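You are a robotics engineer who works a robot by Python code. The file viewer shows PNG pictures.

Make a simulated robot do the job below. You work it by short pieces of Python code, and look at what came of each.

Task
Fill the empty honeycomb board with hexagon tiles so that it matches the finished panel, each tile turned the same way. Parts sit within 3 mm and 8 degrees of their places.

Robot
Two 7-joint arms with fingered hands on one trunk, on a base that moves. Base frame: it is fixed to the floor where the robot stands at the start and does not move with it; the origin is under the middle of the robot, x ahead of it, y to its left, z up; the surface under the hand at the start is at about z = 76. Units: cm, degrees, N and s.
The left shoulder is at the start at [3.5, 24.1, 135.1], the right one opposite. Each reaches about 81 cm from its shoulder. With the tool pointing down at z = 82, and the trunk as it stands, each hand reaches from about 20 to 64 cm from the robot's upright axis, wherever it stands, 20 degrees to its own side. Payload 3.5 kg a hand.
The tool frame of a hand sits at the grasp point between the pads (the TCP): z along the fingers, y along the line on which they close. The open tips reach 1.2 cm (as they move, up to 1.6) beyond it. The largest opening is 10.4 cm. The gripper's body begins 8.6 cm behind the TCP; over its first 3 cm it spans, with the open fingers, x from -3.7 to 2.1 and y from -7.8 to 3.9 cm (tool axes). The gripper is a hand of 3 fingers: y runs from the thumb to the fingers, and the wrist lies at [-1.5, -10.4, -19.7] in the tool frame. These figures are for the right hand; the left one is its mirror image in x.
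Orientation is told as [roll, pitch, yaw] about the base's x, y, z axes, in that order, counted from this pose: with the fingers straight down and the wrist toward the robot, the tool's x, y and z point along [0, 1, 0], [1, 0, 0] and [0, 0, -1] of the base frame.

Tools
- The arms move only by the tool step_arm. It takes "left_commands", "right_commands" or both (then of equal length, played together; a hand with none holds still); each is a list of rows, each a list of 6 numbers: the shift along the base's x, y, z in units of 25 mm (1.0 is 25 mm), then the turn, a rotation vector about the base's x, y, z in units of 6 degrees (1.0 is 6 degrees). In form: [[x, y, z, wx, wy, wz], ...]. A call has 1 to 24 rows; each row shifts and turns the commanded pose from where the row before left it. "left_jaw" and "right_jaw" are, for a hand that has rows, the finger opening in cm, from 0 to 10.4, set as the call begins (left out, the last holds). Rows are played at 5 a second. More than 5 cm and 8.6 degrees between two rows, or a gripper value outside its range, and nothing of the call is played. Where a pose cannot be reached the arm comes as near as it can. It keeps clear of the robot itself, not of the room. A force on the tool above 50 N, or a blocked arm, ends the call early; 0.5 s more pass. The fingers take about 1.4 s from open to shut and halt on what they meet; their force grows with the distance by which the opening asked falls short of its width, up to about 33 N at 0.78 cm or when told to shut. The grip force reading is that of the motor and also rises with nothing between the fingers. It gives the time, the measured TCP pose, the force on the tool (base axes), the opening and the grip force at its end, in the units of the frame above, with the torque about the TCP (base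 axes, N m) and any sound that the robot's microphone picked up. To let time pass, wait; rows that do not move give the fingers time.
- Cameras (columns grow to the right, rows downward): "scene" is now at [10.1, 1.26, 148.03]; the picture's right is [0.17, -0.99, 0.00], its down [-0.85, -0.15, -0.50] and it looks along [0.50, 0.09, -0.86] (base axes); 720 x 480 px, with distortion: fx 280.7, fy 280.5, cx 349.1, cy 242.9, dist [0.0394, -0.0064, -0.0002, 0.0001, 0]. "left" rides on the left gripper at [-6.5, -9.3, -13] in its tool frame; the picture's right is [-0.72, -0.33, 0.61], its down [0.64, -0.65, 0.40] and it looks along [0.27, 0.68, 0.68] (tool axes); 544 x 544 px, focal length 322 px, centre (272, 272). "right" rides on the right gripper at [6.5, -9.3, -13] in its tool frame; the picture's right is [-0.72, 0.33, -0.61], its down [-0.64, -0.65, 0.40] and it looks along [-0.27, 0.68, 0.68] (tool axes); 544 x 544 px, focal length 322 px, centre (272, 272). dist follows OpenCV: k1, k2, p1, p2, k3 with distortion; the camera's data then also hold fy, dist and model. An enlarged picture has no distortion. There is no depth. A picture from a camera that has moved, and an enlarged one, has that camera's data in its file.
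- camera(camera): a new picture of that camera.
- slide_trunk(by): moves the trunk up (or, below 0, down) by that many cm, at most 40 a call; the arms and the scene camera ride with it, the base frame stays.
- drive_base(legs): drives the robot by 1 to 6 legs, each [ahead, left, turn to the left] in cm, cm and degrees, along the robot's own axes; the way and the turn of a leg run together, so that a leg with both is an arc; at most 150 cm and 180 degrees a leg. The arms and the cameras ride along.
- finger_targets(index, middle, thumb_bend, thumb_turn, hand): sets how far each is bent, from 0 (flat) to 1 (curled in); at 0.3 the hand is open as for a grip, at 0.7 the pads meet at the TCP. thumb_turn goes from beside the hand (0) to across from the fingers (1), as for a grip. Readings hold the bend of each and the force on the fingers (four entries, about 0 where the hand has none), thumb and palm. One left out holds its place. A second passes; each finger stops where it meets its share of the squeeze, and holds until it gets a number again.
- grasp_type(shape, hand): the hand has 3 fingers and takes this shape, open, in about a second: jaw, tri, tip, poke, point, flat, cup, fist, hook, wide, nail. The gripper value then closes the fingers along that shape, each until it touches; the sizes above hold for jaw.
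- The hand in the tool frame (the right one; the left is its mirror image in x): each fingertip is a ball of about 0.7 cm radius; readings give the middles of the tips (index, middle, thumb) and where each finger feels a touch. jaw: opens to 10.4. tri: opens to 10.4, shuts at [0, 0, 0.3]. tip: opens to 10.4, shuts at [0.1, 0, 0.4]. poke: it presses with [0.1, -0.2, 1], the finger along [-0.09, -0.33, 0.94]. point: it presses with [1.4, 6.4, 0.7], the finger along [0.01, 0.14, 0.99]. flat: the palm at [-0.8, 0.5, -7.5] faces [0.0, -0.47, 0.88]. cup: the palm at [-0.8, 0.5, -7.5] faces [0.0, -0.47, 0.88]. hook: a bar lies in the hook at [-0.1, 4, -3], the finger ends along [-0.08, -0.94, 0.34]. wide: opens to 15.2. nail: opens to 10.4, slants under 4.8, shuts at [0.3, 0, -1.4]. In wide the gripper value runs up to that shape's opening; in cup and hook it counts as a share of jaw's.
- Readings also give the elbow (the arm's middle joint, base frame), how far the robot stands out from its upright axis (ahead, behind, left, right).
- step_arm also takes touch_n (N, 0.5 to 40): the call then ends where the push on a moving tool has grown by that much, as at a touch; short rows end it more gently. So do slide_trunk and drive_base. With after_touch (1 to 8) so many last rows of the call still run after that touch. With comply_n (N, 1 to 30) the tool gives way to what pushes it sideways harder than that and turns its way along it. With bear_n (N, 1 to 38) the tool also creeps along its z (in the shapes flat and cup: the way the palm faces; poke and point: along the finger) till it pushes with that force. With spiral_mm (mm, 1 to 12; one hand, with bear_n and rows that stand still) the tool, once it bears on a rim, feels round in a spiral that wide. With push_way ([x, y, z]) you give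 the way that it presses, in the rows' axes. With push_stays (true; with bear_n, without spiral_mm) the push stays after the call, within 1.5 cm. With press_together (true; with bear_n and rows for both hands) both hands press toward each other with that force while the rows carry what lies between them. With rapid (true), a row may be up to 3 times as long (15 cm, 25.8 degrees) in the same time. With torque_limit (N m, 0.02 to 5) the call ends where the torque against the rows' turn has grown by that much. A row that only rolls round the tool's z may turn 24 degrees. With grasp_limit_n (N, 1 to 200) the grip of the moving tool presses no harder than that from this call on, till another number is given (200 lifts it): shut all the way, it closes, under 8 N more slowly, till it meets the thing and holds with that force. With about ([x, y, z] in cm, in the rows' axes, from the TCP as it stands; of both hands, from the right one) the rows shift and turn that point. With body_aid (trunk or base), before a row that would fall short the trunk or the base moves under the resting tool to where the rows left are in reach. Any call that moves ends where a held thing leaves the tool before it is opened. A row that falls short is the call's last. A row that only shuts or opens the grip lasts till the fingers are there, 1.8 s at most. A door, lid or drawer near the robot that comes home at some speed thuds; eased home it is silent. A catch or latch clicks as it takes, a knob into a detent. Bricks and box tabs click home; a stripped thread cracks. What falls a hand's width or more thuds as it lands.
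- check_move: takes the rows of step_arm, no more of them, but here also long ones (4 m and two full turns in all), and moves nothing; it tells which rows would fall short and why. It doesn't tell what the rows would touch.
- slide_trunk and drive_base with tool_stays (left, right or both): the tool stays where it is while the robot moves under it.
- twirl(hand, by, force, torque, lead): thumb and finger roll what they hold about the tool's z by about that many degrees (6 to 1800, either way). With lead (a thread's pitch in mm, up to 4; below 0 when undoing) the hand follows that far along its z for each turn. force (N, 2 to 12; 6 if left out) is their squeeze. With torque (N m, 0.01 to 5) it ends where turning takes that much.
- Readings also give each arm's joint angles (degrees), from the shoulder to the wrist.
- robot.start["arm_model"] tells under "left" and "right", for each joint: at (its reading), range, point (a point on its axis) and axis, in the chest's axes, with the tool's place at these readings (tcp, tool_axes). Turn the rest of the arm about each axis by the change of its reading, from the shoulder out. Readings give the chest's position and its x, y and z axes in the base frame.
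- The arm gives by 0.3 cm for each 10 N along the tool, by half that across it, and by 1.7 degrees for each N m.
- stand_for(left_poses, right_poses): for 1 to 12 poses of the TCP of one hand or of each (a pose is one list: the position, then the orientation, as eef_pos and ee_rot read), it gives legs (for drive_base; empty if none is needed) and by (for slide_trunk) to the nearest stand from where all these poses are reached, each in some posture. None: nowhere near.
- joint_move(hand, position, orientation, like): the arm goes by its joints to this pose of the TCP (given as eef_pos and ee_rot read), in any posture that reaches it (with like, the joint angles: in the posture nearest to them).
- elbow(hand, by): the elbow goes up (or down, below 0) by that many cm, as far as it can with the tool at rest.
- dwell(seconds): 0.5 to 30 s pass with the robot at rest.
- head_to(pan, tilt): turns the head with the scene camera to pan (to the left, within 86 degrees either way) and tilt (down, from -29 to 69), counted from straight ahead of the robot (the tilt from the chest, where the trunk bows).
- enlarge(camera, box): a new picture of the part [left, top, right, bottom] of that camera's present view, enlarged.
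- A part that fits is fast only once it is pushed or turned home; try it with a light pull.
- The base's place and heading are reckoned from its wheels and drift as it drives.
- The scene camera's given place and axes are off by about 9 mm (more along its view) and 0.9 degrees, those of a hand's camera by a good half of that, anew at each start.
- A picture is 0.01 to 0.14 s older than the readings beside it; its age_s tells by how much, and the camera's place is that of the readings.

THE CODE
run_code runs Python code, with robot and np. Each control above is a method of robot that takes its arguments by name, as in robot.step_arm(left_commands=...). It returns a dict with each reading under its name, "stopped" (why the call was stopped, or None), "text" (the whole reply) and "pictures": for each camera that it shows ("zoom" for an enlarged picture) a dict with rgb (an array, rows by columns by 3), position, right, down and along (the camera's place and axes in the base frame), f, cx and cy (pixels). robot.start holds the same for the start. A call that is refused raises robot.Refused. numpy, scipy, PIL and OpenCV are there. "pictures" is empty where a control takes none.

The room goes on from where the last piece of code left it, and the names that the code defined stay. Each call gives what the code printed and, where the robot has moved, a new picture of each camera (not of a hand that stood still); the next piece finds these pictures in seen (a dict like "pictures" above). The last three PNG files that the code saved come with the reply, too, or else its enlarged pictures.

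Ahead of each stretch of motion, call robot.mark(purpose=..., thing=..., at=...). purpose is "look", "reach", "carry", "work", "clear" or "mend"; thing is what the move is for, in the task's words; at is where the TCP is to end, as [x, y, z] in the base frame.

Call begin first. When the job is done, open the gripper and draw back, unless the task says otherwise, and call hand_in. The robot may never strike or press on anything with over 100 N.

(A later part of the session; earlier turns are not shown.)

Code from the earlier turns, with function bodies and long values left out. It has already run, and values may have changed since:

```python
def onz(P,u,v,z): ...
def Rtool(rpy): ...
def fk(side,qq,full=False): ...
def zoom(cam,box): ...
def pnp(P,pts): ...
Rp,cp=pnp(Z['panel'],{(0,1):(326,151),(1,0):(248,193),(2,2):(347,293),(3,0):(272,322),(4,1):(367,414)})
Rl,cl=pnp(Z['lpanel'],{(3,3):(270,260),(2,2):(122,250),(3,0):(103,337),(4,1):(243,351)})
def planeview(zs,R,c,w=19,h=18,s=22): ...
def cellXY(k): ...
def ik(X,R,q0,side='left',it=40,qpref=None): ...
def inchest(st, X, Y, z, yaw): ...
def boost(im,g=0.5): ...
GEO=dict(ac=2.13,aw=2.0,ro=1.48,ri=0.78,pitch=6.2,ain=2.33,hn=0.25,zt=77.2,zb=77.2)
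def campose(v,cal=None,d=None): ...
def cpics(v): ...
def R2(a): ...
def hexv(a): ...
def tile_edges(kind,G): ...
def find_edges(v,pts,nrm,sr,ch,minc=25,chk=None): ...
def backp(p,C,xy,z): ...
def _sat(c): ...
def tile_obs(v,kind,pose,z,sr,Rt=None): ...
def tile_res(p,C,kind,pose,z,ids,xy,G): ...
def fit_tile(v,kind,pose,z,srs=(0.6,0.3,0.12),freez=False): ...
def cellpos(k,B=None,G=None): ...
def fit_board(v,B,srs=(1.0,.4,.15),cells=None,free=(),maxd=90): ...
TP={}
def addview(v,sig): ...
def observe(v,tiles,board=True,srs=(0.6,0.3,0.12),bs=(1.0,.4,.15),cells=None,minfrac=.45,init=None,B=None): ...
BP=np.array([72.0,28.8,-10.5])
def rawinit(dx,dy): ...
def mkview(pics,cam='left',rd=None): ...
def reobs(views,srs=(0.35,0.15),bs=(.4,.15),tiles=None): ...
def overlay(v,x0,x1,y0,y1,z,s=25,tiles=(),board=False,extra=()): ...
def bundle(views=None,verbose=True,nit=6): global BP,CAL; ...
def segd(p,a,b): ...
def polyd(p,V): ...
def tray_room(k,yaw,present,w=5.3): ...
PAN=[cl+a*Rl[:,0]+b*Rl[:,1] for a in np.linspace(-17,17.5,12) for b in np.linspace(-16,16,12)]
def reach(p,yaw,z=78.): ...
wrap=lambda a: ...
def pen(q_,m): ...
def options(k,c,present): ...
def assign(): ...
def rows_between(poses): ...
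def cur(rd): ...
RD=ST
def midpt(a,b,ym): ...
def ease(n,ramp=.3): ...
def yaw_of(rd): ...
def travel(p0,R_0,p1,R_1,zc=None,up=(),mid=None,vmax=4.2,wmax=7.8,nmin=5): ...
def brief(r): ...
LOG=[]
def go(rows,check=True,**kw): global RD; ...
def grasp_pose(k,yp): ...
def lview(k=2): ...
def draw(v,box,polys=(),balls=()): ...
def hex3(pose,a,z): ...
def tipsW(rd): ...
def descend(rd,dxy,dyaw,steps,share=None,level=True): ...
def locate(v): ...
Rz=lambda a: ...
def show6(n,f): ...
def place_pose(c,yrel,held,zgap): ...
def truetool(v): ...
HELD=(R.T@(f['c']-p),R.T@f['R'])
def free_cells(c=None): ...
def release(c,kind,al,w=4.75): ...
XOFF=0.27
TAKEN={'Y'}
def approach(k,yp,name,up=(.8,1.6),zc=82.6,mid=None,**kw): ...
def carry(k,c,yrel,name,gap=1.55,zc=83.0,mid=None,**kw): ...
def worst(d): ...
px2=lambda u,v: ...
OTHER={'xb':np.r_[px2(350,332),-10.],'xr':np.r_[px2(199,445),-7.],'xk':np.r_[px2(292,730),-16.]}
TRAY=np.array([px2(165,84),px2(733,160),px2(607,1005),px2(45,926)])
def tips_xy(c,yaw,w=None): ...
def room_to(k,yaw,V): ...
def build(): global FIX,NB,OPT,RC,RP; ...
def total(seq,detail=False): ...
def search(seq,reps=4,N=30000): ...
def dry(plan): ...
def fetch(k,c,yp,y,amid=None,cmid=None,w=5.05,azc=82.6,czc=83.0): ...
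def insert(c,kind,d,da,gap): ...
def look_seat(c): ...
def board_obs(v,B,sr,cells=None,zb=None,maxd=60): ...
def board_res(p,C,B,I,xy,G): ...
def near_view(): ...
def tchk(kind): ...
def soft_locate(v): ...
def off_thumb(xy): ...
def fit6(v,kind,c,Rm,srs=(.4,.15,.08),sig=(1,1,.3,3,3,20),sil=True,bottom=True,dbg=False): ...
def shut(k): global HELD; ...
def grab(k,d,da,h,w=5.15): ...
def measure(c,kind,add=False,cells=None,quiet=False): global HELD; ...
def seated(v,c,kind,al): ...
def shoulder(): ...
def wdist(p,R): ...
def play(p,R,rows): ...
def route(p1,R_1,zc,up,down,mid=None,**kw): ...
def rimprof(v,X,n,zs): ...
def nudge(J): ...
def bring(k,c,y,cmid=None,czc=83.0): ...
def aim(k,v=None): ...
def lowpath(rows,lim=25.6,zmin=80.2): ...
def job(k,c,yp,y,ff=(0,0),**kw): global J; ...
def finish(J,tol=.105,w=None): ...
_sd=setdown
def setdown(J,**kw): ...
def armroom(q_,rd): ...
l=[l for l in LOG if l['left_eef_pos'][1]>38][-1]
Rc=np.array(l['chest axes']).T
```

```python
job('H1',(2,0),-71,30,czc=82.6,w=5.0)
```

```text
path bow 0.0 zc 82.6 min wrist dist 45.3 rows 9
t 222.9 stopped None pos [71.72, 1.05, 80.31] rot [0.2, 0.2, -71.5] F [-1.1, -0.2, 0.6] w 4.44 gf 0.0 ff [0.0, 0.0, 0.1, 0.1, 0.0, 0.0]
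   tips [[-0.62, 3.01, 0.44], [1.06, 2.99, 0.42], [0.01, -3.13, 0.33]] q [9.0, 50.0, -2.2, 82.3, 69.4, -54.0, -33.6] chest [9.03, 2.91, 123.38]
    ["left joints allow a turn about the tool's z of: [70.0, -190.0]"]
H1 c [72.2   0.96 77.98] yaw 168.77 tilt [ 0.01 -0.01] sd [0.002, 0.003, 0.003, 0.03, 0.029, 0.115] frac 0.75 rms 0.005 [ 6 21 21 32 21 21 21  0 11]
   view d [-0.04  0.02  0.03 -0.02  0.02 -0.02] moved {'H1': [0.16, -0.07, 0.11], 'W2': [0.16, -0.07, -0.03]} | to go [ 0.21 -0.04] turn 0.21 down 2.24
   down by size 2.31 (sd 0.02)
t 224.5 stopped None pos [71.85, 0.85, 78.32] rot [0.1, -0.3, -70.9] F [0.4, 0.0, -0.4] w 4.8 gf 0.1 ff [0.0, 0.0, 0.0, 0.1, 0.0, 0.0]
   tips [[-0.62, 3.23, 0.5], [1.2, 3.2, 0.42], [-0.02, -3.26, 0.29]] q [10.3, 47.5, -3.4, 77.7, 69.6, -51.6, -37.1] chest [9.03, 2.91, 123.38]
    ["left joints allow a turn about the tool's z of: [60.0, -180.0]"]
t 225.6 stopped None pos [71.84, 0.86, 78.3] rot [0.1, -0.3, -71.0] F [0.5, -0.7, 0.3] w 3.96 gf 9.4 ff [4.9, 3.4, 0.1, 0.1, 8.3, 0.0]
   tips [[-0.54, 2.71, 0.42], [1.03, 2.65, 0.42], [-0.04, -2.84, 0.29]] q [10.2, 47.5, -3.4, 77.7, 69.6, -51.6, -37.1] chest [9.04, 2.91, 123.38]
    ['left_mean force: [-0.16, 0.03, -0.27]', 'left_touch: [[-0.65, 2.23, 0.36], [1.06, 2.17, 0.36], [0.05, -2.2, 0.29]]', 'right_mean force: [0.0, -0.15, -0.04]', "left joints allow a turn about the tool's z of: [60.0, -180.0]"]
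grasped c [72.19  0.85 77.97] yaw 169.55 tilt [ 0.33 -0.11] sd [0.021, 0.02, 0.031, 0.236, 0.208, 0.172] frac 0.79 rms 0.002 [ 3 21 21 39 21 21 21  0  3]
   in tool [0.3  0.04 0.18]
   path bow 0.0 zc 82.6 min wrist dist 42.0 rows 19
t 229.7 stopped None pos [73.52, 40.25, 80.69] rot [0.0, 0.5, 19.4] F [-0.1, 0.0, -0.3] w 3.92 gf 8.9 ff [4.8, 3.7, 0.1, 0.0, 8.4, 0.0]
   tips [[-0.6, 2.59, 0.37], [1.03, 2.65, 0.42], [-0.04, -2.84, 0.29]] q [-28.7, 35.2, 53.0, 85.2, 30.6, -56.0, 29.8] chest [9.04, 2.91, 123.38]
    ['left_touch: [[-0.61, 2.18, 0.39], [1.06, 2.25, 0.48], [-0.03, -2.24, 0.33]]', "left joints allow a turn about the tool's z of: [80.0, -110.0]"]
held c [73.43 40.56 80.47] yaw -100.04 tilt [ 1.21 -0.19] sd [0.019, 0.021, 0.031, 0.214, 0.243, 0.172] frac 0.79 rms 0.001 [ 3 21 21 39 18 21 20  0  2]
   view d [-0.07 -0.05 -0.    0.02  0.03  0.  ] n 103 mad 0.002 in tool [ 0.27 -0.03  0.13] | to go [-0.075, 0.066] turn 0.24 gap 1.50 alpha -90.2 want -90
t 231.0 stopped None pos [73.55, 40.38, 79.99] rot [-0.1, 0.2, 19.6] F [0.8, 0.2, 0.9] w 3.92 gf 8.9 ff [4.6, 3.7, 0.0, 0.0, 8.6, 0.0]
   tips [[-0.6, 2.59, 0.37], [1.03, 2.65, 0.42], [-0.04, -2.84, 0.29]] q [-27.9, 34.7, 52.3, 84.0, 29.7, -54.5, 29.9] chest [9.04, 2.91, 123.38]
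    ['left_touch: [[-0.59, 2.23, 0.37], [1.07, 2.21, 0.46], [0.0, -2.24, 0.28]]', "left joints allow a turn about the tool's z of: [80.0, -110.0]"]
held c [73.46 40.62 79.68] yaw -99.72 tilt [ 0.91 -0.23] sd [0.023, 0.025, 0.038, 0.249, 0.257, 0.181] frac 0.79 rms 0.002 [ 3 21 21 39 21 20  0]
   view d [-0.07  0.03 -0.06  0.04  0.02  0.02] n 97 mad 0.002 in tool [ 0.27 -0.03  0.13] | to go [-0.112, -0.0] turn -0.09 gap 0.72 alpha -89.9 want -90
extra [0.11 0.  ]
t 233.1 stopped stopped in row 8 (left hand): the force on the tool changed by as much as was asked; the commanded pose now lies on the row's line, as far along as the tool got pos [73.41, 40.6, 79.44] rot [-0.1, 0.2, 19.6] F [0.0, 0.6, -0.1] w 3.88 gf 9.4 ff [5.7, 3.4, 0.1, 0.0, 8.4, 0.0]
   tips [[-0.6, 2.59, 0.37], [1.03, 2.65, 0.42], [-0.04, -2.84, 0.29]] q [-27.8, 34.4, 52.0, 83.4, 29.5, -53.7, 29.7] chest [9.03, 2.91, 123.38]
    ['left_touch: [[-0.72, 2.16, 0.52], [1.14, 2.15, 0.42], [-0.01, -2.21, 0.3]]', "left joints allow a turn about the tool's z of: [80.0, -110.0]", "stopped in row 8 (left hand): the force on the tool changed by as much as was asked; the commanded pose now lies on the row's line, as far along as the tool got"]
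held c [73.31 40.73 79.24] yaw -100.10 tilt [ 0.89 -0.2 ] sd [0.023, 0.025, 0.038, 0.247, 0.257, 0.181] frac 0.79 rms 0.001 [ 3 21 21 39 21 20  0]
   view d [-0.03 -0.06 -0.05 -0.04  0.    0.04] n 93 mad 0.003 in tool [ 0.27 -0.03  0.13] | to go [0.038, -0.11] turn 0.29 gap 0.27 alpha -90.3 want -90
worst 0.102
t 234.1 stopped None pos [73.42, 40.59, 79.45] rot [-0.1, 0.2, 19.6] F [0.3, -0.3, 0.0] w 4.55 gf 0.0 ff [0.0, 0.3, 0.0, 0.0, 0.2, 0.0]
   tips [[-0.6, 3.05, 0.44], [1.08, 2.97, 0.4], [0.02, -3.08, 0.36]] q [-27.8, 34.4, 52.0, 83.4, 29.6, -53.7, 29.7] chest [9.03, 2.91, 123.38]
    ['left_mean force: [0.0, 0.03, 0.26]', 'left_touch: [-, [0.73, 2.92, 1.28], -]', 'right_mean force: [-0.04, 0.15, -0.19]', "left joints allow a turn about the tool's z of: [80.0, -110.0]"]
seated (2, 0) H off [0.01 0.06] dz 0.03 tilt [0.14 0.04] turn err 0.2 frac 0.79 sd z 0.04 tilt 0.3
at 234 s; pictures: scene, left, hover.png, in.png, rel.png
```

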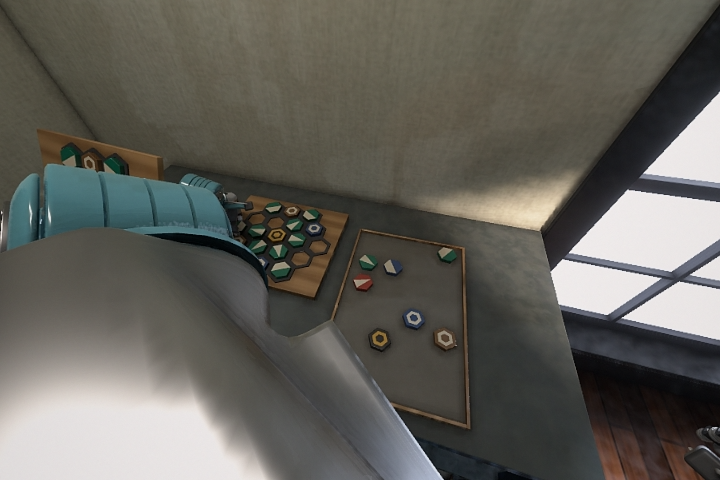

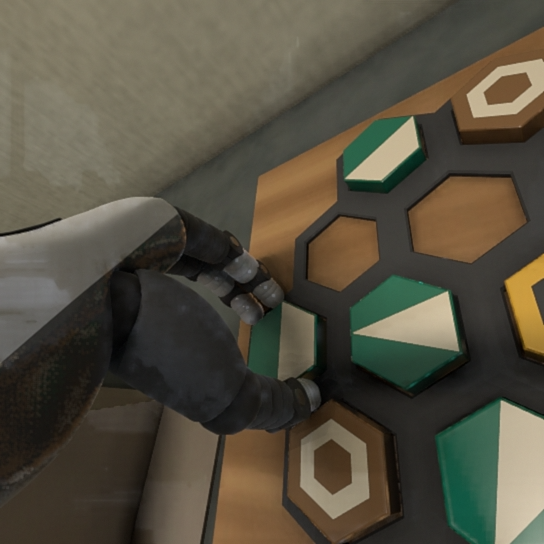

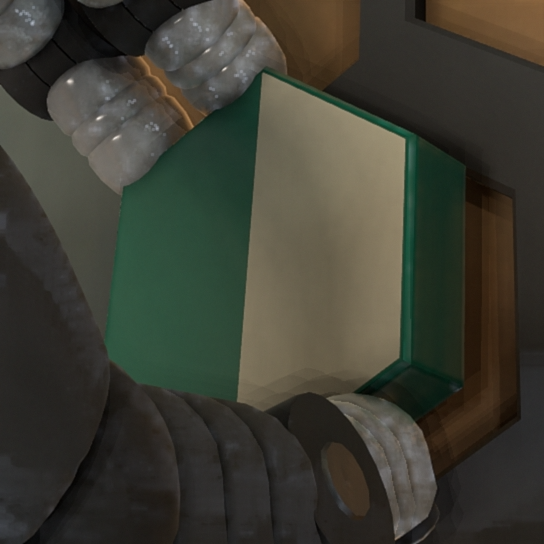

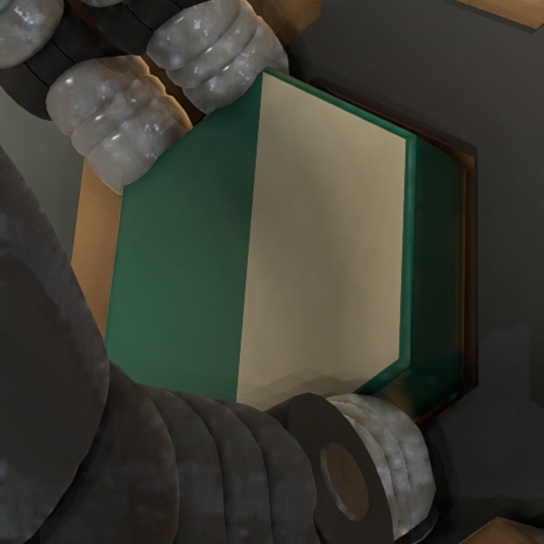

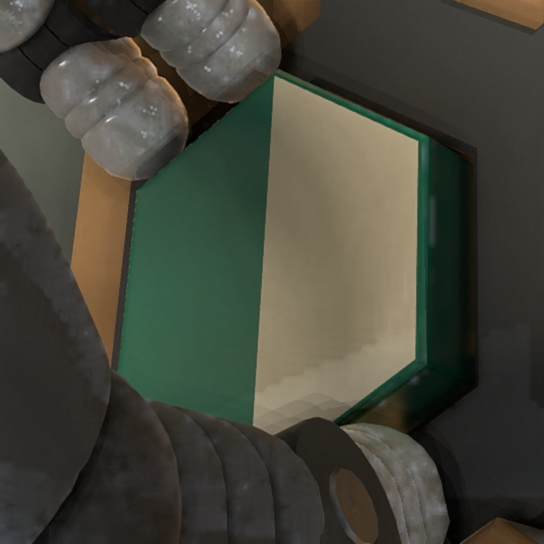

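```python
ZOFF=0.17
job('N3',(3,3),-31,-30,ff=(.04,-.04))
```

```text
path bow 0.0 zc 82.6 min wrist dist 28.7 rows 23
t 239.1 stopped None pos [45.94, -16.11, 80.43] rot [0.0, 0.2, -30.5] F [-0.1, 0.4, -0.3] w 4.54 gf 0.1 ff [0.0, 0.0, 0.0, 0.0, 0.1, 0.0]
   tips [[-0.6, 3.05, 0.44], [1.08, 2.97, 0.4], [0.02, -3.08, 0.36]] q [8.0, 11.4, -30.5, 114.2, -17.5, -86.1, 49.3] chest [9.05, 2.89, 123.33]
    ["left joints allow a turn about the tool's z of: [250.0, -30.0]"]
N3 c [ 46.14 -15.63  77.98] yaw -30.62 tilt [ 0.01 -0.  ] sd [0.003, 0.002, 0.003, 0.03, 0.029, 0.2] frac 0.75 rms 0.004 [15  0  2 15 15 15  8  8  5  5  8  8]
   view d [ 0.   -0.01  0.01 -0.01 -0.02 -0.  ] moved {} | to go [0.07 0.28] turn -0.18 down 2.21
   down by size 2.18 (sd 0.02)
t 240.8 stopped None pos [46.15, -15.58, 78.18] rot [-0.1, 0.1, -30.5] F [0.6, 0.5, -0.2] w 4.91 gf 0.0 ff [0.0, 0.0, 0.0, 0.1, 0.0, 0.0]
   tips [[-0.59, 3.19, 0.41], [1.14, 3.22, 0.38], [-0.02, -3.3, 0.35]] q [6.5, 12.1, -30.2, 111.3, -17.8, -81.7, 50.7] chest [9.04, 2.9, 123.33]
    ["left joints allow a turn about the tool's z of: [250.0, -30.0]"]
t 241.9 stopped None pos [46.15, -15.56, 78.16] rot [-0.1, 0.1, -30.5] F [0.5, -0.1, 0.2] w 3.99 gf 9.2 ff [4.8, 2.7, 0.0, 0.0, 7.4, 0.0]
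   tips [[-0.6, 2.75, 0.41], [1.06, 2.65, 0.37], [0.01, -2.68, 0.34]] q [6.4, 12.1, -30.2, 111.3, -17.8, -81.6, 50.7] chest [9.05, 2.9, 123.33]
    ['left_mean force: [0.19, 0.26, -0.09]', 'left_touch: [[-0.54, 2.24, 0.39], [1.07, 2.23, 0.43], [0.05, -2.29, 0.3]]', 'right_mean force: [0.0, -0.12, -0.22]', "left joints allow a turn about the tool's z of: [250.0, -30.0]"]
grasped c [ 46.2  -15.78  77.91] yaw -29.85 tilt [ 0.09 -0.53] sd [0.015, 0.002, 0.017, 0.144, 0.142, 0.178] frac 1.00 rms 0.004 [15 15 15 15 15 15  8  8  8  8  8  8]
   in tool [0.04 0.01 0.14]
   path bow 0.0 zc 83.0 min wrist dist 28.8 rows 17
t 245.8 stopped None pos [64.24, 20.15, 80.76] rot [0.0, -0.2, -40.4] F [0.2, -0.7, -0.5] w 3.97 gf 8.9 ff [5.0, 3.0, 0.0, 0.1, 7.9, 0.1]
   tips [[-0.6, 2.75, 0.41], [1.06, 2.65, 0.37], [0.01, -2.68, 0.34]] q [-52.3, 48.2, 34.0, 109.2, 55.7, -32.7, 4.2] chest [9.16, 2.95, 123.46]
    ['left_touch: [[-0.61, 2.23, 0.4], [1.09, 2.21, 0.31], [0.02, -2.18, 0.37]]', "left joints allow a turn about the tool's z of: [10.0, -260.0]"]
held c [64.27 20.22 80.46] yaw -40.44 tilt [-0.42 -0.91] sd [0.015, 0.002, 0.018, 0.145, 0.146, 0.181] frac 0.99 rms 0.004 [15 14 15 15 15 15  8  8  8  8  8  8]
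   view d [-0.13 -0.01  0.05 -0.02 -0.02  0.08] n 128 mad 0.006 in tool [ 0.06 -0.02  0.19] | to go [0.074, -0.053] turn 0.64 gap 1.49 alpha -30.6 want 30
t 246.9 stopped None pos [64.47, 19.91, 79.94] rot [0.0, -0.2, -40.4] F [0.2, 0.2, -1.0] w 3.97 gf 9.2 ff [4.9, 3.1, 0.1, 0.1, 7.9, 0.0]
   tips [[-0.6, 2.75, 0.41], [1.06, 2.65, 0.37], [0.01, -2.68, 0.34]] q [-50.7, 48.4, 32.1, 107.8, 55.1, -32.0, 4.2] chest [9.15, 2.95, 123.46]
    ['left_touch: [[-0.67, 2.2, 0.39], [1.02, 2.16, 0.48], [-0.02, -2.21, 0.35]]', "left joints allow a turn about the tool's z of: [10.0, -260.0]"]
held c [64.41 20.02 79.72] yaw -40.46 tilt [-0.4  -0.92] sd [0.015, 0.002, 0.018, 0.145, 0.147, 0.181] frac 0.99 rms 0.004 [15 14 15 15 15 15  8  8  8  8  8  8]
   view d [-0.18  0.06  0.03 -0.03 -0.02  0.04] n 114 mad 0.006 in tool [ 0.06 -0.02  0.19] | to go [-0.066, 0.148] turn 0.66 gap 0.75 alpha -30.7 want 30
extra [ 0.03 -0.11]
t 249.0 stopped stopped in row 8 (left hand): the force on the tool changed by as much as was asked; the commanded pose now lies on the row's line, as far along as the tool got pos [64.32, 20.22, 79.41] rot [0.0, -0.1, -40.4] F [0.1, -0.6, 1.7] w 3.97 gf 9.3 ff [5.1, 3.1, 0.0, 0.1, 8.6, 0.0]
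   tips [[-0.6, 2.75, 0.41], [1.06, 2.65, 0.37], [0.1, -2.74, 0.37]] q [-50.4, 48.3, 31.2, 107.1, 55.0, -31.3, 3.8] chest [9.14, 2.95, 123.46]
    ['left_touch: [[-0.67, 2.17, 0.42], [1.11, 2.16, 0.38], [0.01, -2.33, 0.3]]', "left joints allow a turn about the tool's z of: [10.0, -260.0]", "stopped in row 8 (left hand): the force on the tool changed by as much as was asked; the commanded pose now lies on the row's line, as far along as the tool got"]
held c [64.33 20.17 79.19] yaw -40.63 tilt [-0.25 -0.9 ] sd [0.015, 0.002, 0.018, 0.145, 0.144, 0.179] frac 1.00 rms 0.004 [15 15 15 15 15 15  8  8  8  8  8  8]
   view d [-0.07  0.1   0.01  0.07  0.02 -0.02] n 111 mad 0.005 in tool [ 0.07 -0.02  0.19] | to go [0.025, -0.006] turn 0.82 gap 0.22 alpha -30.8 want 30
worst 0.023
t 250.0 stopped None pos [64.33, 20.21, 79.42] rot [0.0, -0.2, -40.4] F [0.0, 0.0, -0.2] w 4.39 gf 0.1 ff [0.0, 0.1, 0.1, 0.0, 0.3, 0.0]
   tips [[-0.6, 2.93, 0.33], [1.13, 3.1, 0.35], [0.07, -2.94, 0.31]] q [-50.3, 48.3, 31.2, 107.1, 55.0, -31.3, 3.8] chest [9.14, 2.95, 123.46]
    ['left_mean force: [-0.15, -0.33, 0.11]', 'right_mean force: [0.28, 0.05, -0.01]', "left joints allow a turn about the tool's z of: [10.0, -260.0]"]
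seated (3, 3) N off [ 0.01 -0.04] dz 0.09 tilt [ 0.08 -0.03] turn err -1.1 frac 1.00 sd z 0.02 tilt 0.1
at 250 s; pictures: scene, left, hover.png, in.png, rel.png
```

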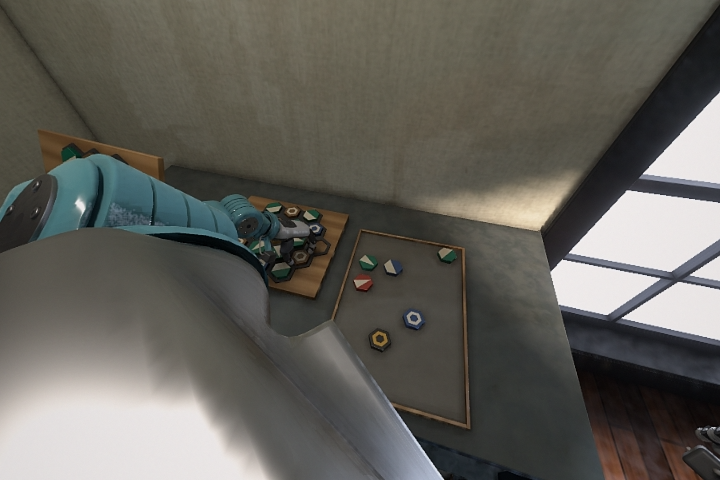

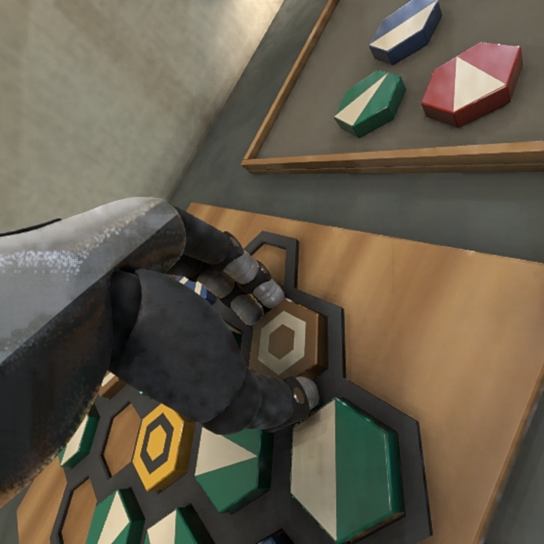

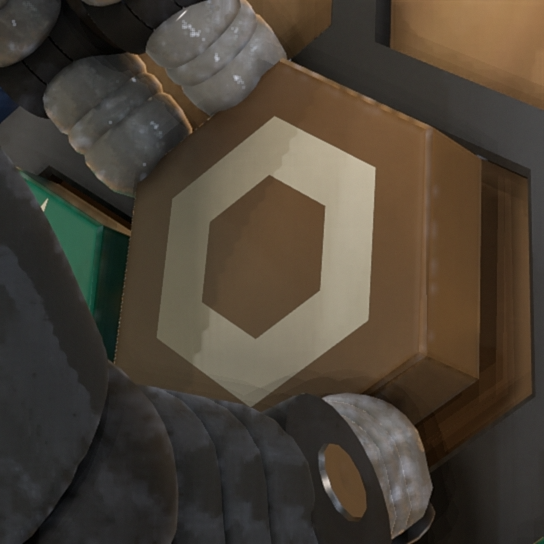

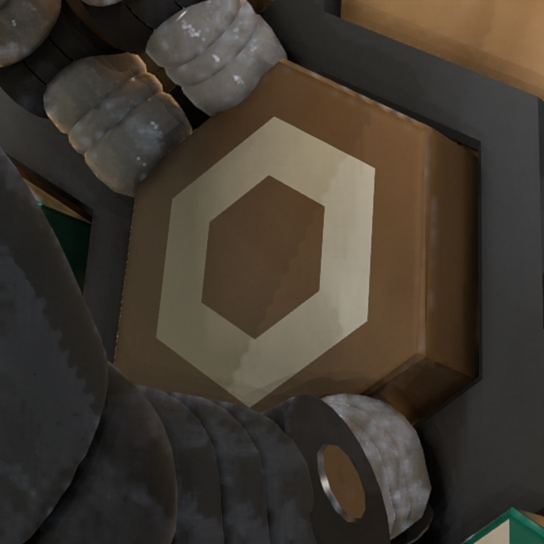

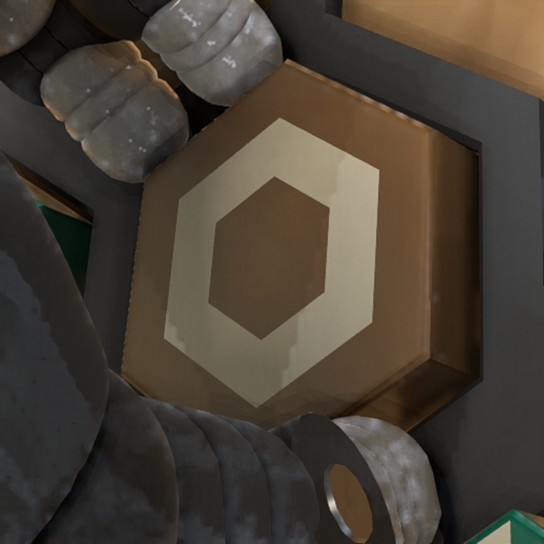

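```python
def observe(v,tiles,board=True,srs=(0.6,0.3,0.12),bs=(1.0,.4,.15),cells=None,minfrac=.45,init=None,B=None):
    out={}
    for k in tiles:
        f=fit_tile(v,k[0],(init or TP)[k],GEO['zt'],srs)
        if f and f['frac']>minfrac and f['rms']<.075: v['T'][k]=(f['ids'],f['xy']);out[k]=f['pose']
    if board:
        f=fit_board(v,BP if B is None else B,bs,cells)
        if f and f['n']>20: v['Bo']=(f['I'],f['xy']);out['B']=f['B']
    return out
J=fetch('H2',(2,4),-74,-30,w=4.95)
```

```text
path bow 0.0 zc 82.6 min wrist dist 37.2 rows 16
t 253.6 stopped None pos [70.14, -19.34, 80.39] rot [0.2, 0.3, -73.4] F [0.3, -0.7, -0.2] w 4.53 gf 0.1 ff [0.0, 0.0, 0.0, 0.0, 0.0, 0.0]
   tips [[-0.6, 2.93, 0.33], [1.13, 3.1, 0.35], [0.04, -3.09, 0.29]] q [43.3, 30.9, -28.9, 59.9, 54.1, -52.4, -23.2] chest [9.1, 2.96, 123.73]
    ["left joints allow a turn about the tool's z of: [30.0, -110.0]"]
H2 c [ 70.43 -19.28  77.98] yaw 46.22 tilt [-0. -0.] sd [0.003, 0.003, 0.003, 0.03, 0.029, 0.088] frac 0.68 rms 0.002 [21  0  8 43 14 21 21]
   view d [-0.01  0.01 -0.01  0.01  0.02  0.  ] moved {} | to go [-0.01 -0.13] turn -0.39 down 2.24
   down by size 2.20 (sd 0.03)
t 255.2 stopped None pos [70.07, -19.26, 78.16] rot [0.2, -0.1, -73.9] F [-0.7, -0.1, -0.7] w 4.85 gf 0.1 ff [0.0, 0.1, 0.0, 0.1, 0.0, 0.1]
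   tips [[-0.62, 3.09, 0.35], [1.05, 3.28, 0.36], [-0.03, -3.33, 0.33]] q [43.1, 29.0, -28.8, 55.0, 55.7, -48.9, -27.7] chest [9.09, 2.97, 123.73]
    ["left joints allow a turn about the tool's z of: [20.0, -110.0]"]
t 256.4 stopped None pos [70.06, -19.28, 78.17] rot [0.2, -0.1, -73.9] F [0.0, -0.4, -0.7] w 3.93 gf 9.2 ff [5.7, 2.9, 0.0, 0.0, 8.4, 0.0]
   tips [[-0.56, 2.7, 0.41], [1.1, 2.75, 0.47], [0.01, -2.85, 0.24]] q [43.1, 29.0, -28.8, 55.0, 55.7, -48.9, -27.7] chest [9.09, 2.97, 123.73]
    ['left_mean force: [0.22, -0.06, 0.11]', 'left_touch: [[-0.63, 2.29, 0.39], [1.14, 2.14, 0.43], [-0.01, -2.19, 0.33]]', 'right_mean force: [0.26, -0.1, 0.1]', "left joints allow a turn about the tool's z of: [20.0, -110.0]"]
grasped c [ 70.54 -19.39  77.89] yaw 46.48 tilt [-0.16 -0.26] sd [0.037, 0.027, 0.058, 0.301, 0.419, 0.099] frac 0.60 rms 0.003 [19  0  2 43  2 21 13]
   in tool [0.35 0.01 0.2 ]
   path bow 0.0 zc 83.0 min wrist dist 40.3 rows 16
t 260.1 stopped None pos [68.9, 15.94, 80.87] rot [-0.3, -0.2, -40.4] F [-1.1, -0.3, -0.5] w 3.89 gf 8.4 ff [5.5, 2.9, 0.0, 0.1, 8.5, 0.1]
   tips [[-0.62, 2.62, 0.38], [1.1, 2.75, 0.47], [0.01, -2.85, 0.24]] q [-38.5, 55.4, 25.4, 102.1, 55.6, -36.1, 7.8] chest [9.12, 2.78, 123.37]
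    ['left_touch: [[-0.64, 2.23, 0.45], [1.07, 2.19, 0.39], [0.02, -2.23, 0.27]]', "left joints allow a turn about the tool's z of: [10.0, -230.0]"]
held c [69.1  16.2  80.57] yaw 79.60 tilt [ 0.05 -0.83] sd [0.044, 0.003, 0.057, 0.297, 0.436, 0.101] frac 0.59 rms 0.004 [19  0  1 43  1 21 18]
   view d [ 0.02  0.05 -0.06 -0.07  0.03 -0.  ] n 48 mad 0.005 in tool [ 0.37 -0.01  0.24] | to go [0.01, -0.002] turn 0.59 gap 1.60 alpha 89.4 want 90
at 260 s; pictures: scene, left, grasp.png, hover.png
```

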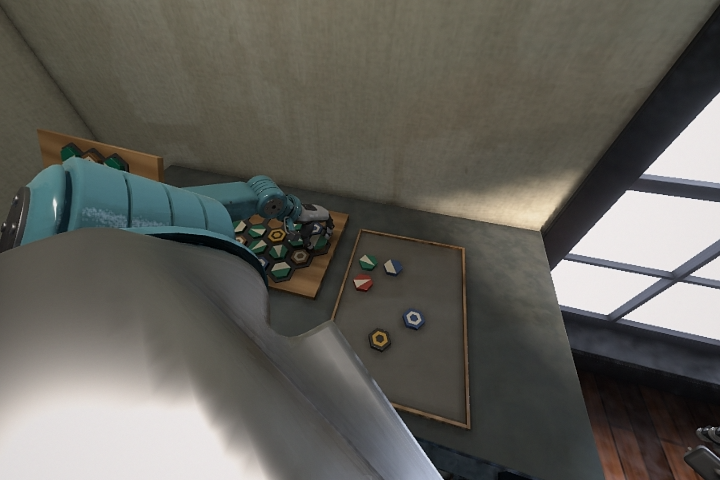

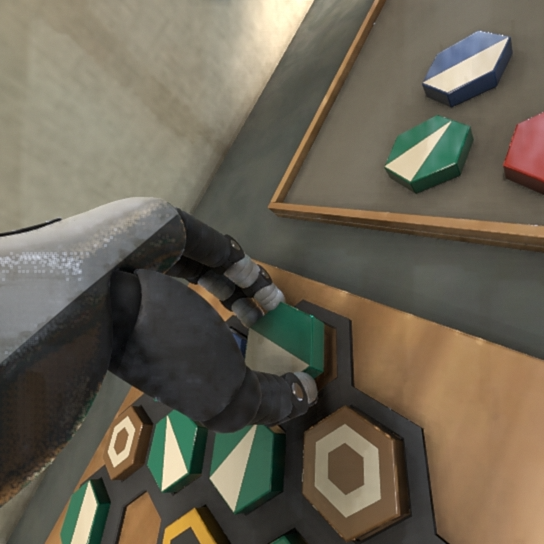

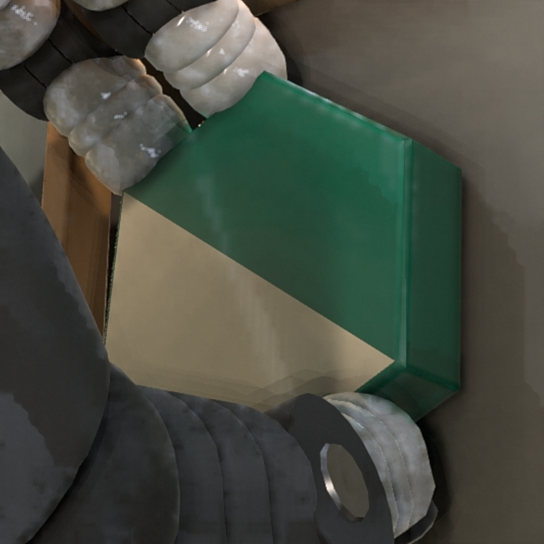

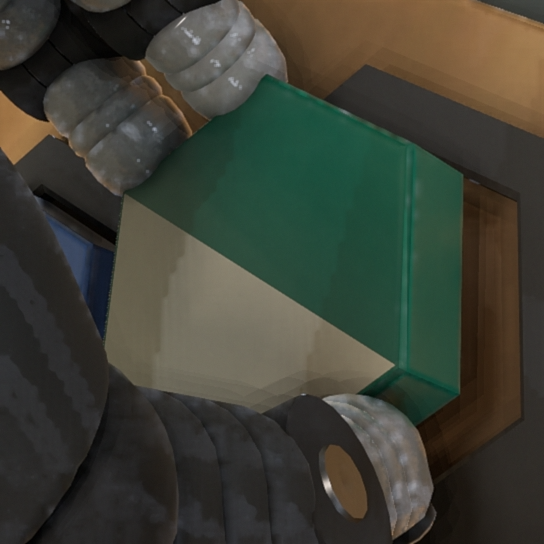

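```python
setdown(J)
```

```text
t 261.1 stopped None pos [68.94, 15.99, 80.06] rot [-0.3, -0.3, -40.1] F [-0.4, -0.5, -1.0] w 3.89 gf 9.3 ff [5.6, 2.9, 0.0, 0.1, 8.5, 0.0]
   tips [[-0.62, 2.62, 0.38], [1.1, 2.75, 0.47], [0.01, -2.85, 0.24]] q [-37.2, 54.8, 23.7, 101.1, 54.4, -35.4, 8.1] chest [9.11, 2.78, 123.37]
    ['left_touch: [[-0.56, 2.16, 0.41], [1.1, 2.25, 0.42], [-0.01, -2.09, 0.34]]', "left joints allow a turn about the tool's z of: [10.0, -230.0]"]
held c [69.11 16.23 79.7 ] yaw 80.13 tilt [-0.24 -0.9 ] sd [0.079, 0.005, 0.093, 0.291, 0.542, 0.112] frac 0.59 rms 0.001 [19  0  1 43 19]
   view d [-0.06  0.01  0.02 -0.01 -0.03 -0.03] n 41 mad 0.005 in tool [0.39 0.02 0.28] | to go [-0.007, -0.033] turn 0.06 gap 0.73 alpha 89.9 want 90
extra [0.01 0.03]
t 263.2 stopped stopped in row 8 (left hand): the force on the tool changed by as much as was asked; the commanded pose now lies on the row's line, as far along as the tool got pos [68.92, 15.96, 79.36] rot [-0.3, -0.4, -40.1] F [0.1, -0.3, 0.9] w 3.88 gf 8.5 ff [7.0, 2.9, 0.1, 0.0, 8.9, 0.0]
   tips [[-0.62, 2.62, 0.38], [1.1, 2.75, 0.47], [0.01, -2.85, 0.24]] q [-36.3, 54.6, 22.4, 100.1, 54.3, -34.7, 7.8] chest [9.1, 2.78, 123.37]
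    ['left_touch: [[-0.55, 2.29, 0.52], [1.05, 2.22, 0.39], [-0.07, -2.24, 0.28]]', "left joints allow a turn about the tool's z of: [10.0, -230.0]", "stopped in row 8 (left hand): the force on the tool changed by as much as was asked; the commanded pose now lies on the row's line, as far along as the tool got"]
held c [69.17 16.21 79.06] yaw 80.02 tilt [-0.48 -0.79] sd [0.079, 0.004, 0.093, 0.296, 0.546, 0.113] frac 0.59 rms 0.001 [19  0  1 43 18]
   view d [-0.05  0.07  0.02 -0.05 -0.02  0.05] n 39 mad 0.005 in tool [0.42 0.04 0.32] | to go [-0.071, -0.01] turn 0.17 gap 0.09 alpha 89.8 want 90
worst 0.070
t 264.3 stopped None pos [68.92, 15.97, 79.36] rot [-0.3, -0.3, -40.1] F [0.0, 0.0, 0.6] w 4.52 gf 0.0 ff [0.1, 0.3, 0.0, 0.0, 0.3, 0.0]
   tips [[-0.54, 2.97, 0.39], [1.02, 2.94, 0.44], [0.2, -3.1, 0.27]] q [-36.3, 54.6, 22.4, 100.1, 54.2, -34.8, 7.8] chest [9.1, 2.78, 123.37]
    ['left_mean force: [-0.19, 0.22, 0.87]', 'left_touch: [-, [0.68, 2.93, 1.2], -]', 'right_mean force: [-0.16, -0.32, -0.16]', "left joints allow a turn about the tool's z of: [10.0, -230.0]"]
seated (2, 4) H off [0.04 0.01] dz -0.01 tilt [-0.26 -0.13] turn err -0.4 frac 0.60 sd z 0.12 tilt 0.7
at 264 s; pictures: scene, left, in.png, rel.png
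```

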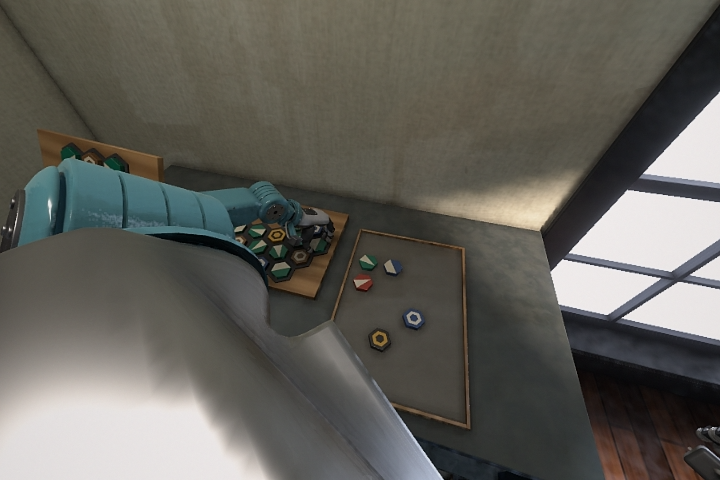

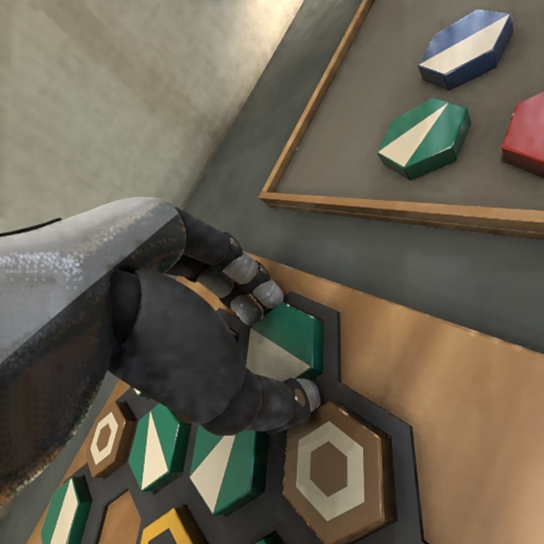

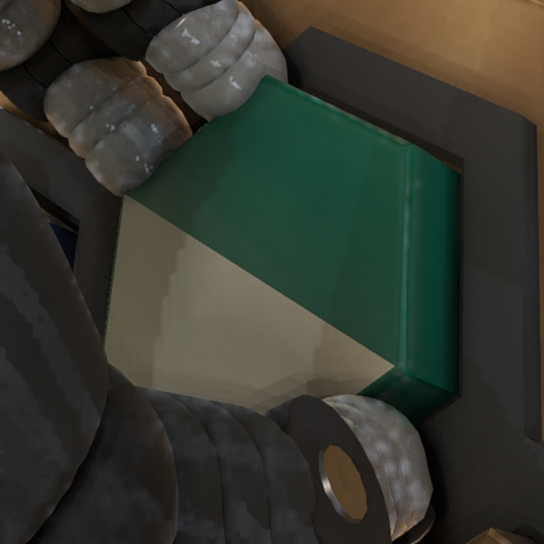

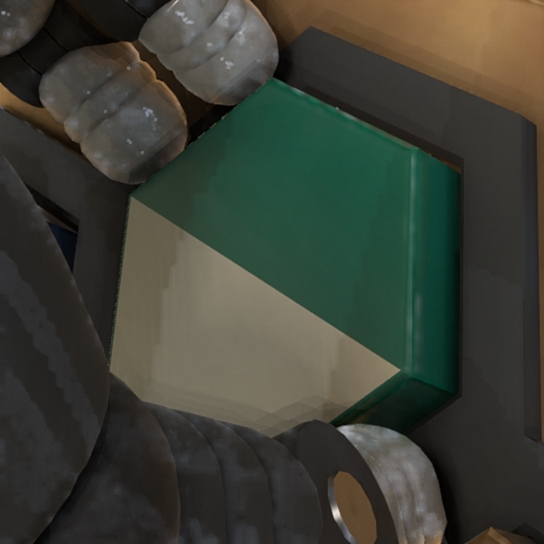

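```python
J=fetch('W2',(1,1),-66,90,w=5.0)
```

```text
path bow 0.0 zc 82.6 min wrist dist 39.4 rows 8
t 266.4 stopped None pos [64.91, 1.86, 80.25] rot [0.2, 0.3, -65.4] F [0.1, 0.1, -0.4] w 4.55 gf 0.1 ff [0.0, 0.0, 0.0, 0.0, 0.0, 0.1]
   tips [[-0.54, 2.97, 0.39], [1.02, 2.94, 0.44], [0.2, -3.1, 0.27]] q [-7.5, 61.7, -7.9, 102.1, 58.4, -39.0, -1.9] chest [9.11, 2.78, 123.37]
    ["left joints allow a turn about the tool's z of: [170.0, -240.0]"]
W2 c [65.4   2.   77.98] yaw 54.37 tilt [ 0. -0.] sd [0.004, 0.004, 0.003, 0.03, 0.03, 0.097] frac 0.66 rms 0.001 [ 0 27 39  9 21 21 20]
   view d [-0.  0.  0. -0.  0. -0.] moved {} | to go [0.28 0.08] turn -0.31 down 2.04
   down by size 2.09 (sd 0.04)
t 267.9 stopped None pos [65.31, 1.98, 78.41] rot [0.1, 0.1, -65.9] F [0.1, 0.3, 0.5] w 4.91 gf 0.1 ff [0.0, 0.0, 0.1, 0.1, 0.1, 0.0]
   tips [[-0.65, 3.19, 0.48], [1.09, 3.18, 0.43], [-0.02, -3.19, 0.25]] q [-5.3, 60.0, -10.4, 98.0, 60.1, -37.2, -6.2] chest [9.11, 2.77, 123.37]
    ["left joints allow a turn about the tool's z of: [160.0, -240.0]"]
t 269.2 stopped None pos [65.28, 1.98, 78.46] rot [0.1, 0.2, -65.9] F [-0.6, -0.2, 1.3] w 3.8 gf 8.7 ff [5.6, 2.4, 0.0, 0.0, 7.8, 0.1]
   tips [[-0.61, 2.57, 0.35], [1.09, 2.58, 0.4], [-0.02, -2.8, 0.28]] q [-5.3, 60.1, -10.4, 98.1, 60.0, -37.3, -6.1] chest [9.09, 2.77, 123.37]
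    ['left_mean force: [0.04, 0.06, 0.51]', 'left_touch: [[-0.65, 2.06, 0.51], [1.04, 2.16, 0.46], [-0.04, -2.3, 0.57]]', 'right_mean force: [0.05, -0.04, -0.11]', "left joints allow a turn about the tool's z of: [160.0, -240.0]"]
grasped c [65.48  2.08 77.9 ] yaw 54.49 tilt [-0.54  0.1 ] sd [0.031, 0.022, 0.046, 0.589, 0.323, 0.453] frac 0.72 rms 0.001 [ 0 33 39  6 21 12 21]
   in tool [ 0.1  -0.05  0.59]
   path bow 0.0 zc 83.0 min wrist dist 37.2 rows 24
t 270.9 stopped stopped in row 6 (left hand): the held thing left the tool; the commanded pose is now the measured one pos [66.53, 4.24, 82.54] rot [0.0, 0.0, -54.2] F [-0.1, -0.4, 0.2] w 3.48 gf 0.0 ff [0.0, 0.0, 0.0, 0.1, 0.0, 0.0]
   tips [[-0.63, 2.39, 0.44], [1.03, 2.35, 0.41], [0.0, -2.52, 0.31]] q [-16.5, 63.0, 2.5, 107.0, 50.4, -41.5, 14.0] chest [9.11, 2.78, 123.37]
    ["left joints allow a turn about the tool's z of: [180.0, -240.0]", 'stopped in row 6 (left hand): the held thing left the tool; the commanded pose is now the measured one']
Traceback (most recent call last):
  File "code81", line 1, in <module>
    J=fetch('W2',(1,1),-66,90,w=5.0)
  File "code43", line 11, in fetch
    return bring(k,c,y,cmid,czc)
  File "code66", line 19, in bring
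    if np.linalg.norm(cur(RD)[0][:2]-cellpos(c))>1.5: raise RuntimeError('did not arrive')
                                                      ^^^^^^^^^^^^^^^^^^^^^^^^^^^^^^^^^^^^
RuntimeError: did not arrive
at 271 s; pictures: scene, left, grasp.png
```

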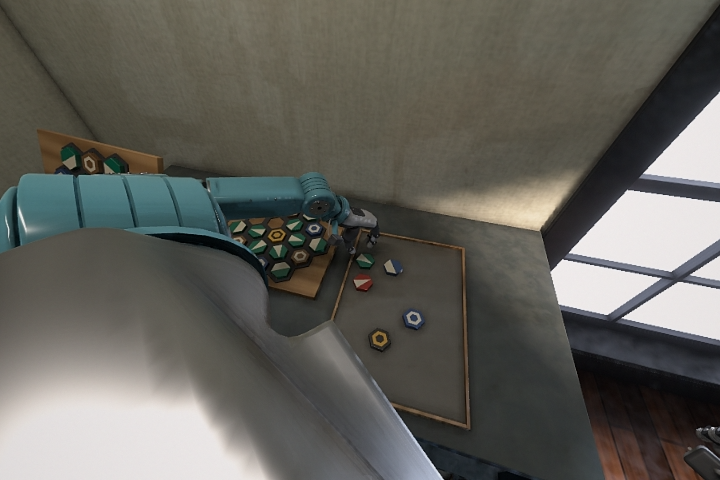

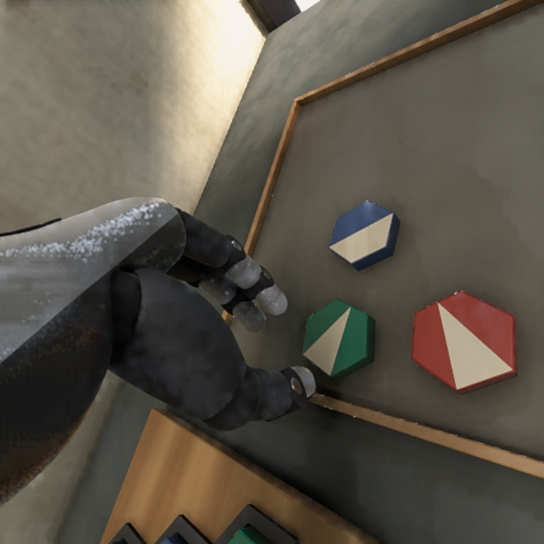

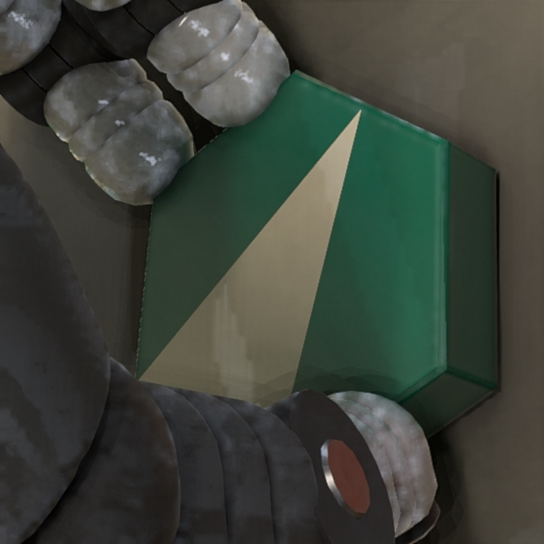

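```python
TAKEN.discard('W2');v=near_view();P=cpics(v)[0];P=dict(P,f=321.7,cx=272,cy=272)
ap=onz(P,351,307,GEO['zt']);b1=onz(P,305,353,GEO['zt']);b2=onz(P,331,376,GEO['zt']);bm=(b1+b2)/2
TP['W2']=np.r_[((ap+bm)/2)[:2],np.degrees(np.arctan2(*(bm-ap)[1::-1]))];print(TP['W2'])
v,f,d,da,h=aim('W2',v);TP['W2']=np.r_[f['c'][:2],f['yaw']];show6('free',fit6(v,'W',f['c'],f['R']))
overlay(v,54,77,-10,12,77.8,36,['W2']).save('a.png')
for yy in (0,-60,-120):
    y=TP['W2'][2]+yy;print(round(y),[round(float(room_to('W2',y,V)),2) for V in [TRAY]+[hexv(2.18)@R2(o[2]).T+o[:2] for o in [OTHER['xb'],OTHER['xr']]]])
```

```text
[65.87  2.73 61.04]
W2 c [65.92  2.74 77.98] yaw 60.37 tilt [ 0.01 -0.  ] sd [0.002, 0.002, 0.003, 0.03, 0.03, 0.078] frac 1.00 rms 0.002 [22 39 39 21 21 21 21]
   view d [-0.01 -0.    0.01 -0.01 -0.    0.  ] moved {} | to go [-0.85 -1.59] turn -5.62 down 4.39
   down by size 4.40 (sd 0.02)
free c [65.96  2.73 77.92] yaw 60.45 tilt [-0.19 -0.06] sd [0.019, 0.007, 0.031, 0.446, 0.259, 0.236] frac 1.00 rms 0.002 [22 39 39 21 21 21 21]
60 [-0.47, 1.0, 3.47]
0 [1.41, 4.18, 0.94]
-60 [0.34, 1.54, 2.56]
at 271 s; pictures: a.png
```

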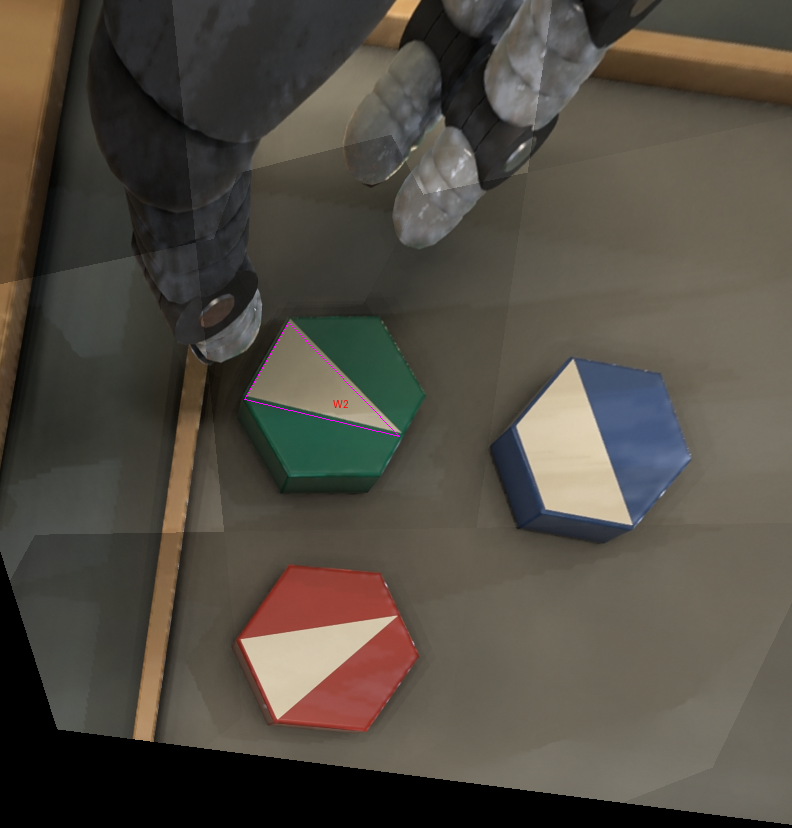

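```python
ZOFF=0.15
def grab(k,d,da,h,w=5.15):
    r=go(descend(RD,d,da,np.array([.17,.2,.2,.2,.15,.08])*h,share=[.6,.4]),left_jaw=w,touch_n=4)
    if r['stopped']: raise RuntimeError('touched on the way down')
    v=mkview([zoom('left',[222,285,352,415])],rd=RD);p,R=truetool(v)
    f=fit6(v,k[0],p+R@[XOFF,0,ZOFF],Rz(TP[k][2]),srs=(.6,.3,.1),sig=(1,1,.3,.3,.3,20));e=R.T@(f['c']-p);print('   before closing, in tool',e,f['sd'][2])
    if e[2]>.36: go([[0,0,-float(e[2]-.2)/2.5,0,0,0]],touch_n=3)
    shut(k)
    if HELD[0][2]>.46: raise RuntimeError('grip too high')
robot.mark(purpose='mend',thing='green wedge tile that slipped',at=[float(a) for a in np.r_[cur(RD)[0][:2]+d,GEO['zt']+ZOFF]])
go(descend(RD,d,da,np.array([.15,.3,.3,.25])*(h-1.9),share=[.3,.45,.25]),left_jaw=5.05)
v,f,d,da,h=aim('W2')
if np.linalg.norm(d)>.6 or not 1.5<h<2.4: raise RuntimeError('aim is odd')
grab('W2',d,da,h,5.05)
J=bring('W2',(1,1),90)
```

```text
t 272.0 stopped None pos [65.54, 2.49, 80.09] rot [0.0, -0.1, -59.4] F [0.2, -0.1, 0.5] w 4.92 gf 0.1 ff [0.0, 0.0, 0.1, 0.0, 0.0, 0.1]
   tips [[-0.63, 3.19, 0.43], [1.12, 3.24, 0.35], [0.03, -3.3, 0.27]] q [-9.8, 60.8, -5.8, 103.1, 52.0, -39.2, 7.0] chest [9.11, 2.78, 123.37]
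    ["left joints allow a turn about the tool's z of: [170.0, -240.0]"]
W2 c [65.93  2.77 77.98] yaw 60.42 tilt [-0. -0.] sd [0.004, 0.005, 0.003, 0.03, 0.03, 0.097] frac 0.66 rms 0.001 [ 0 27 39 10 21 21 21]
   view d [-0.   -0.    0.   -0.   -0.01 -0.  ] moved {} | to go [0.13 0.08] turn -0.32 down 1.98
   down by size 1.99 (sd 0.04)
t 273.7 stopped None pos [65.7, 2.63, 78.22] rot [0.2, -0.1, -59.9] F [0.3, 0.3, -0.3] w 4.92 gf 0.0 ff [0.0, 0.0, 0.0, 0.0, 0.0, 0.0]
   tips [[-0.63, 3.19, 0.43], [1.12, 3.24, 0.35], [0.03, -3.3, 0.27]] q [-7.9, 59.1, -8.5, 99.3, 52.7, -36.9, 3.6] chest [9.1, 2.78, 123.37]
    ["left joints allow a turn about the tool's z of: [170.0, -230.0]"]
   before closing, in tool [0.23 0.08 0.23] 0.043092031274043346
t 274.8 stopped None pos [65.74, 2.65, 78.22] rot [0.2, 0.0, -59.9] F [-0.2, 0.1, -0.4] w 3.97 gf 9.0 ff [4.8, 2.7, 0.1, 0.0, 7.5, 0.0]
   tips [[-0.63, 2.67, 0.4], [1.06, 2.77, 0.43], [0.0, -2.64, 0.31]] q [-7.8, 59.1, -8.6, 99.2, 52.8, -36.8, 3.6] chest [9.1, 2.78, 123.37]
    ['left_mean force: [0.24, -0.02, 0.28]', 'left_touch: [[-0.6, 2.19, 0.37], [1.08, 2.25, 0.38], [0.08, -2.24, 0.27]]', 'right_mean force: [-0.13, -0.02, 0.05]', "left joints allow a turn about the tool's z of: [170.0, -230.0]"]
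grasped c [65.94  2.66 77.87] yaw 61.23 tilt [-0.24 -0.63] sd [0.032, 0.019, 0.042, 0.508, 0.26, 0.412] frac 0.75 rms 0.001 [ 0 36 39  5 21 20 21]
   in tool [0.18 0.1  0.23]
   path bow 0.0 zc 83.0 min wrist dist 37.2 rows 24
t 280.0 stopped None pos [77.14, 30.35, 80.68] rot [0.1, -0.2, 79.0] F [0.9, 0.6, -1.0] w 3.82 gf 9.2 ff [5.3, 3.4, 0.0, 0.1, 8.7, 0.1]
   tips [[-0.74, 2.54, 0.38], [1.05, 2.61, 0.36], [0.0, -2.64, 0.31]] q [9.3, 39.9, 25.9, 71.1, -3.6, -97.0, 93.0] chest [9.12, 2.77, 123.36]
    ['left_touch: [[-0.64, 2.2, 0.39], [1.07, 2.22, 0.45], [-0.07, -2.16, 0.31]]', "left joints allow a turn about the tool's z of: [100.0, -40.0]"]
held c [77.03 30.62 80.48] yaw -161.28 tilt [1.09 0.26] sd [0.014, 0.035, 0.043, 0.357, 0.514, 0.452] frac 0.75 rms 0.001 [ 0 36 39  4 21 19 13]
   view d [0.05 0.24 0.03 0.06 0.01 0.03] n 59 mad 0.006 in tool [0.12 0.01 0.19] | to go [0.026, -0.056] turn 1.47 gap 1.51 alpha -151.5 want -150
at 280 s; pictures: scene, left, grasp.png, hover.png
```

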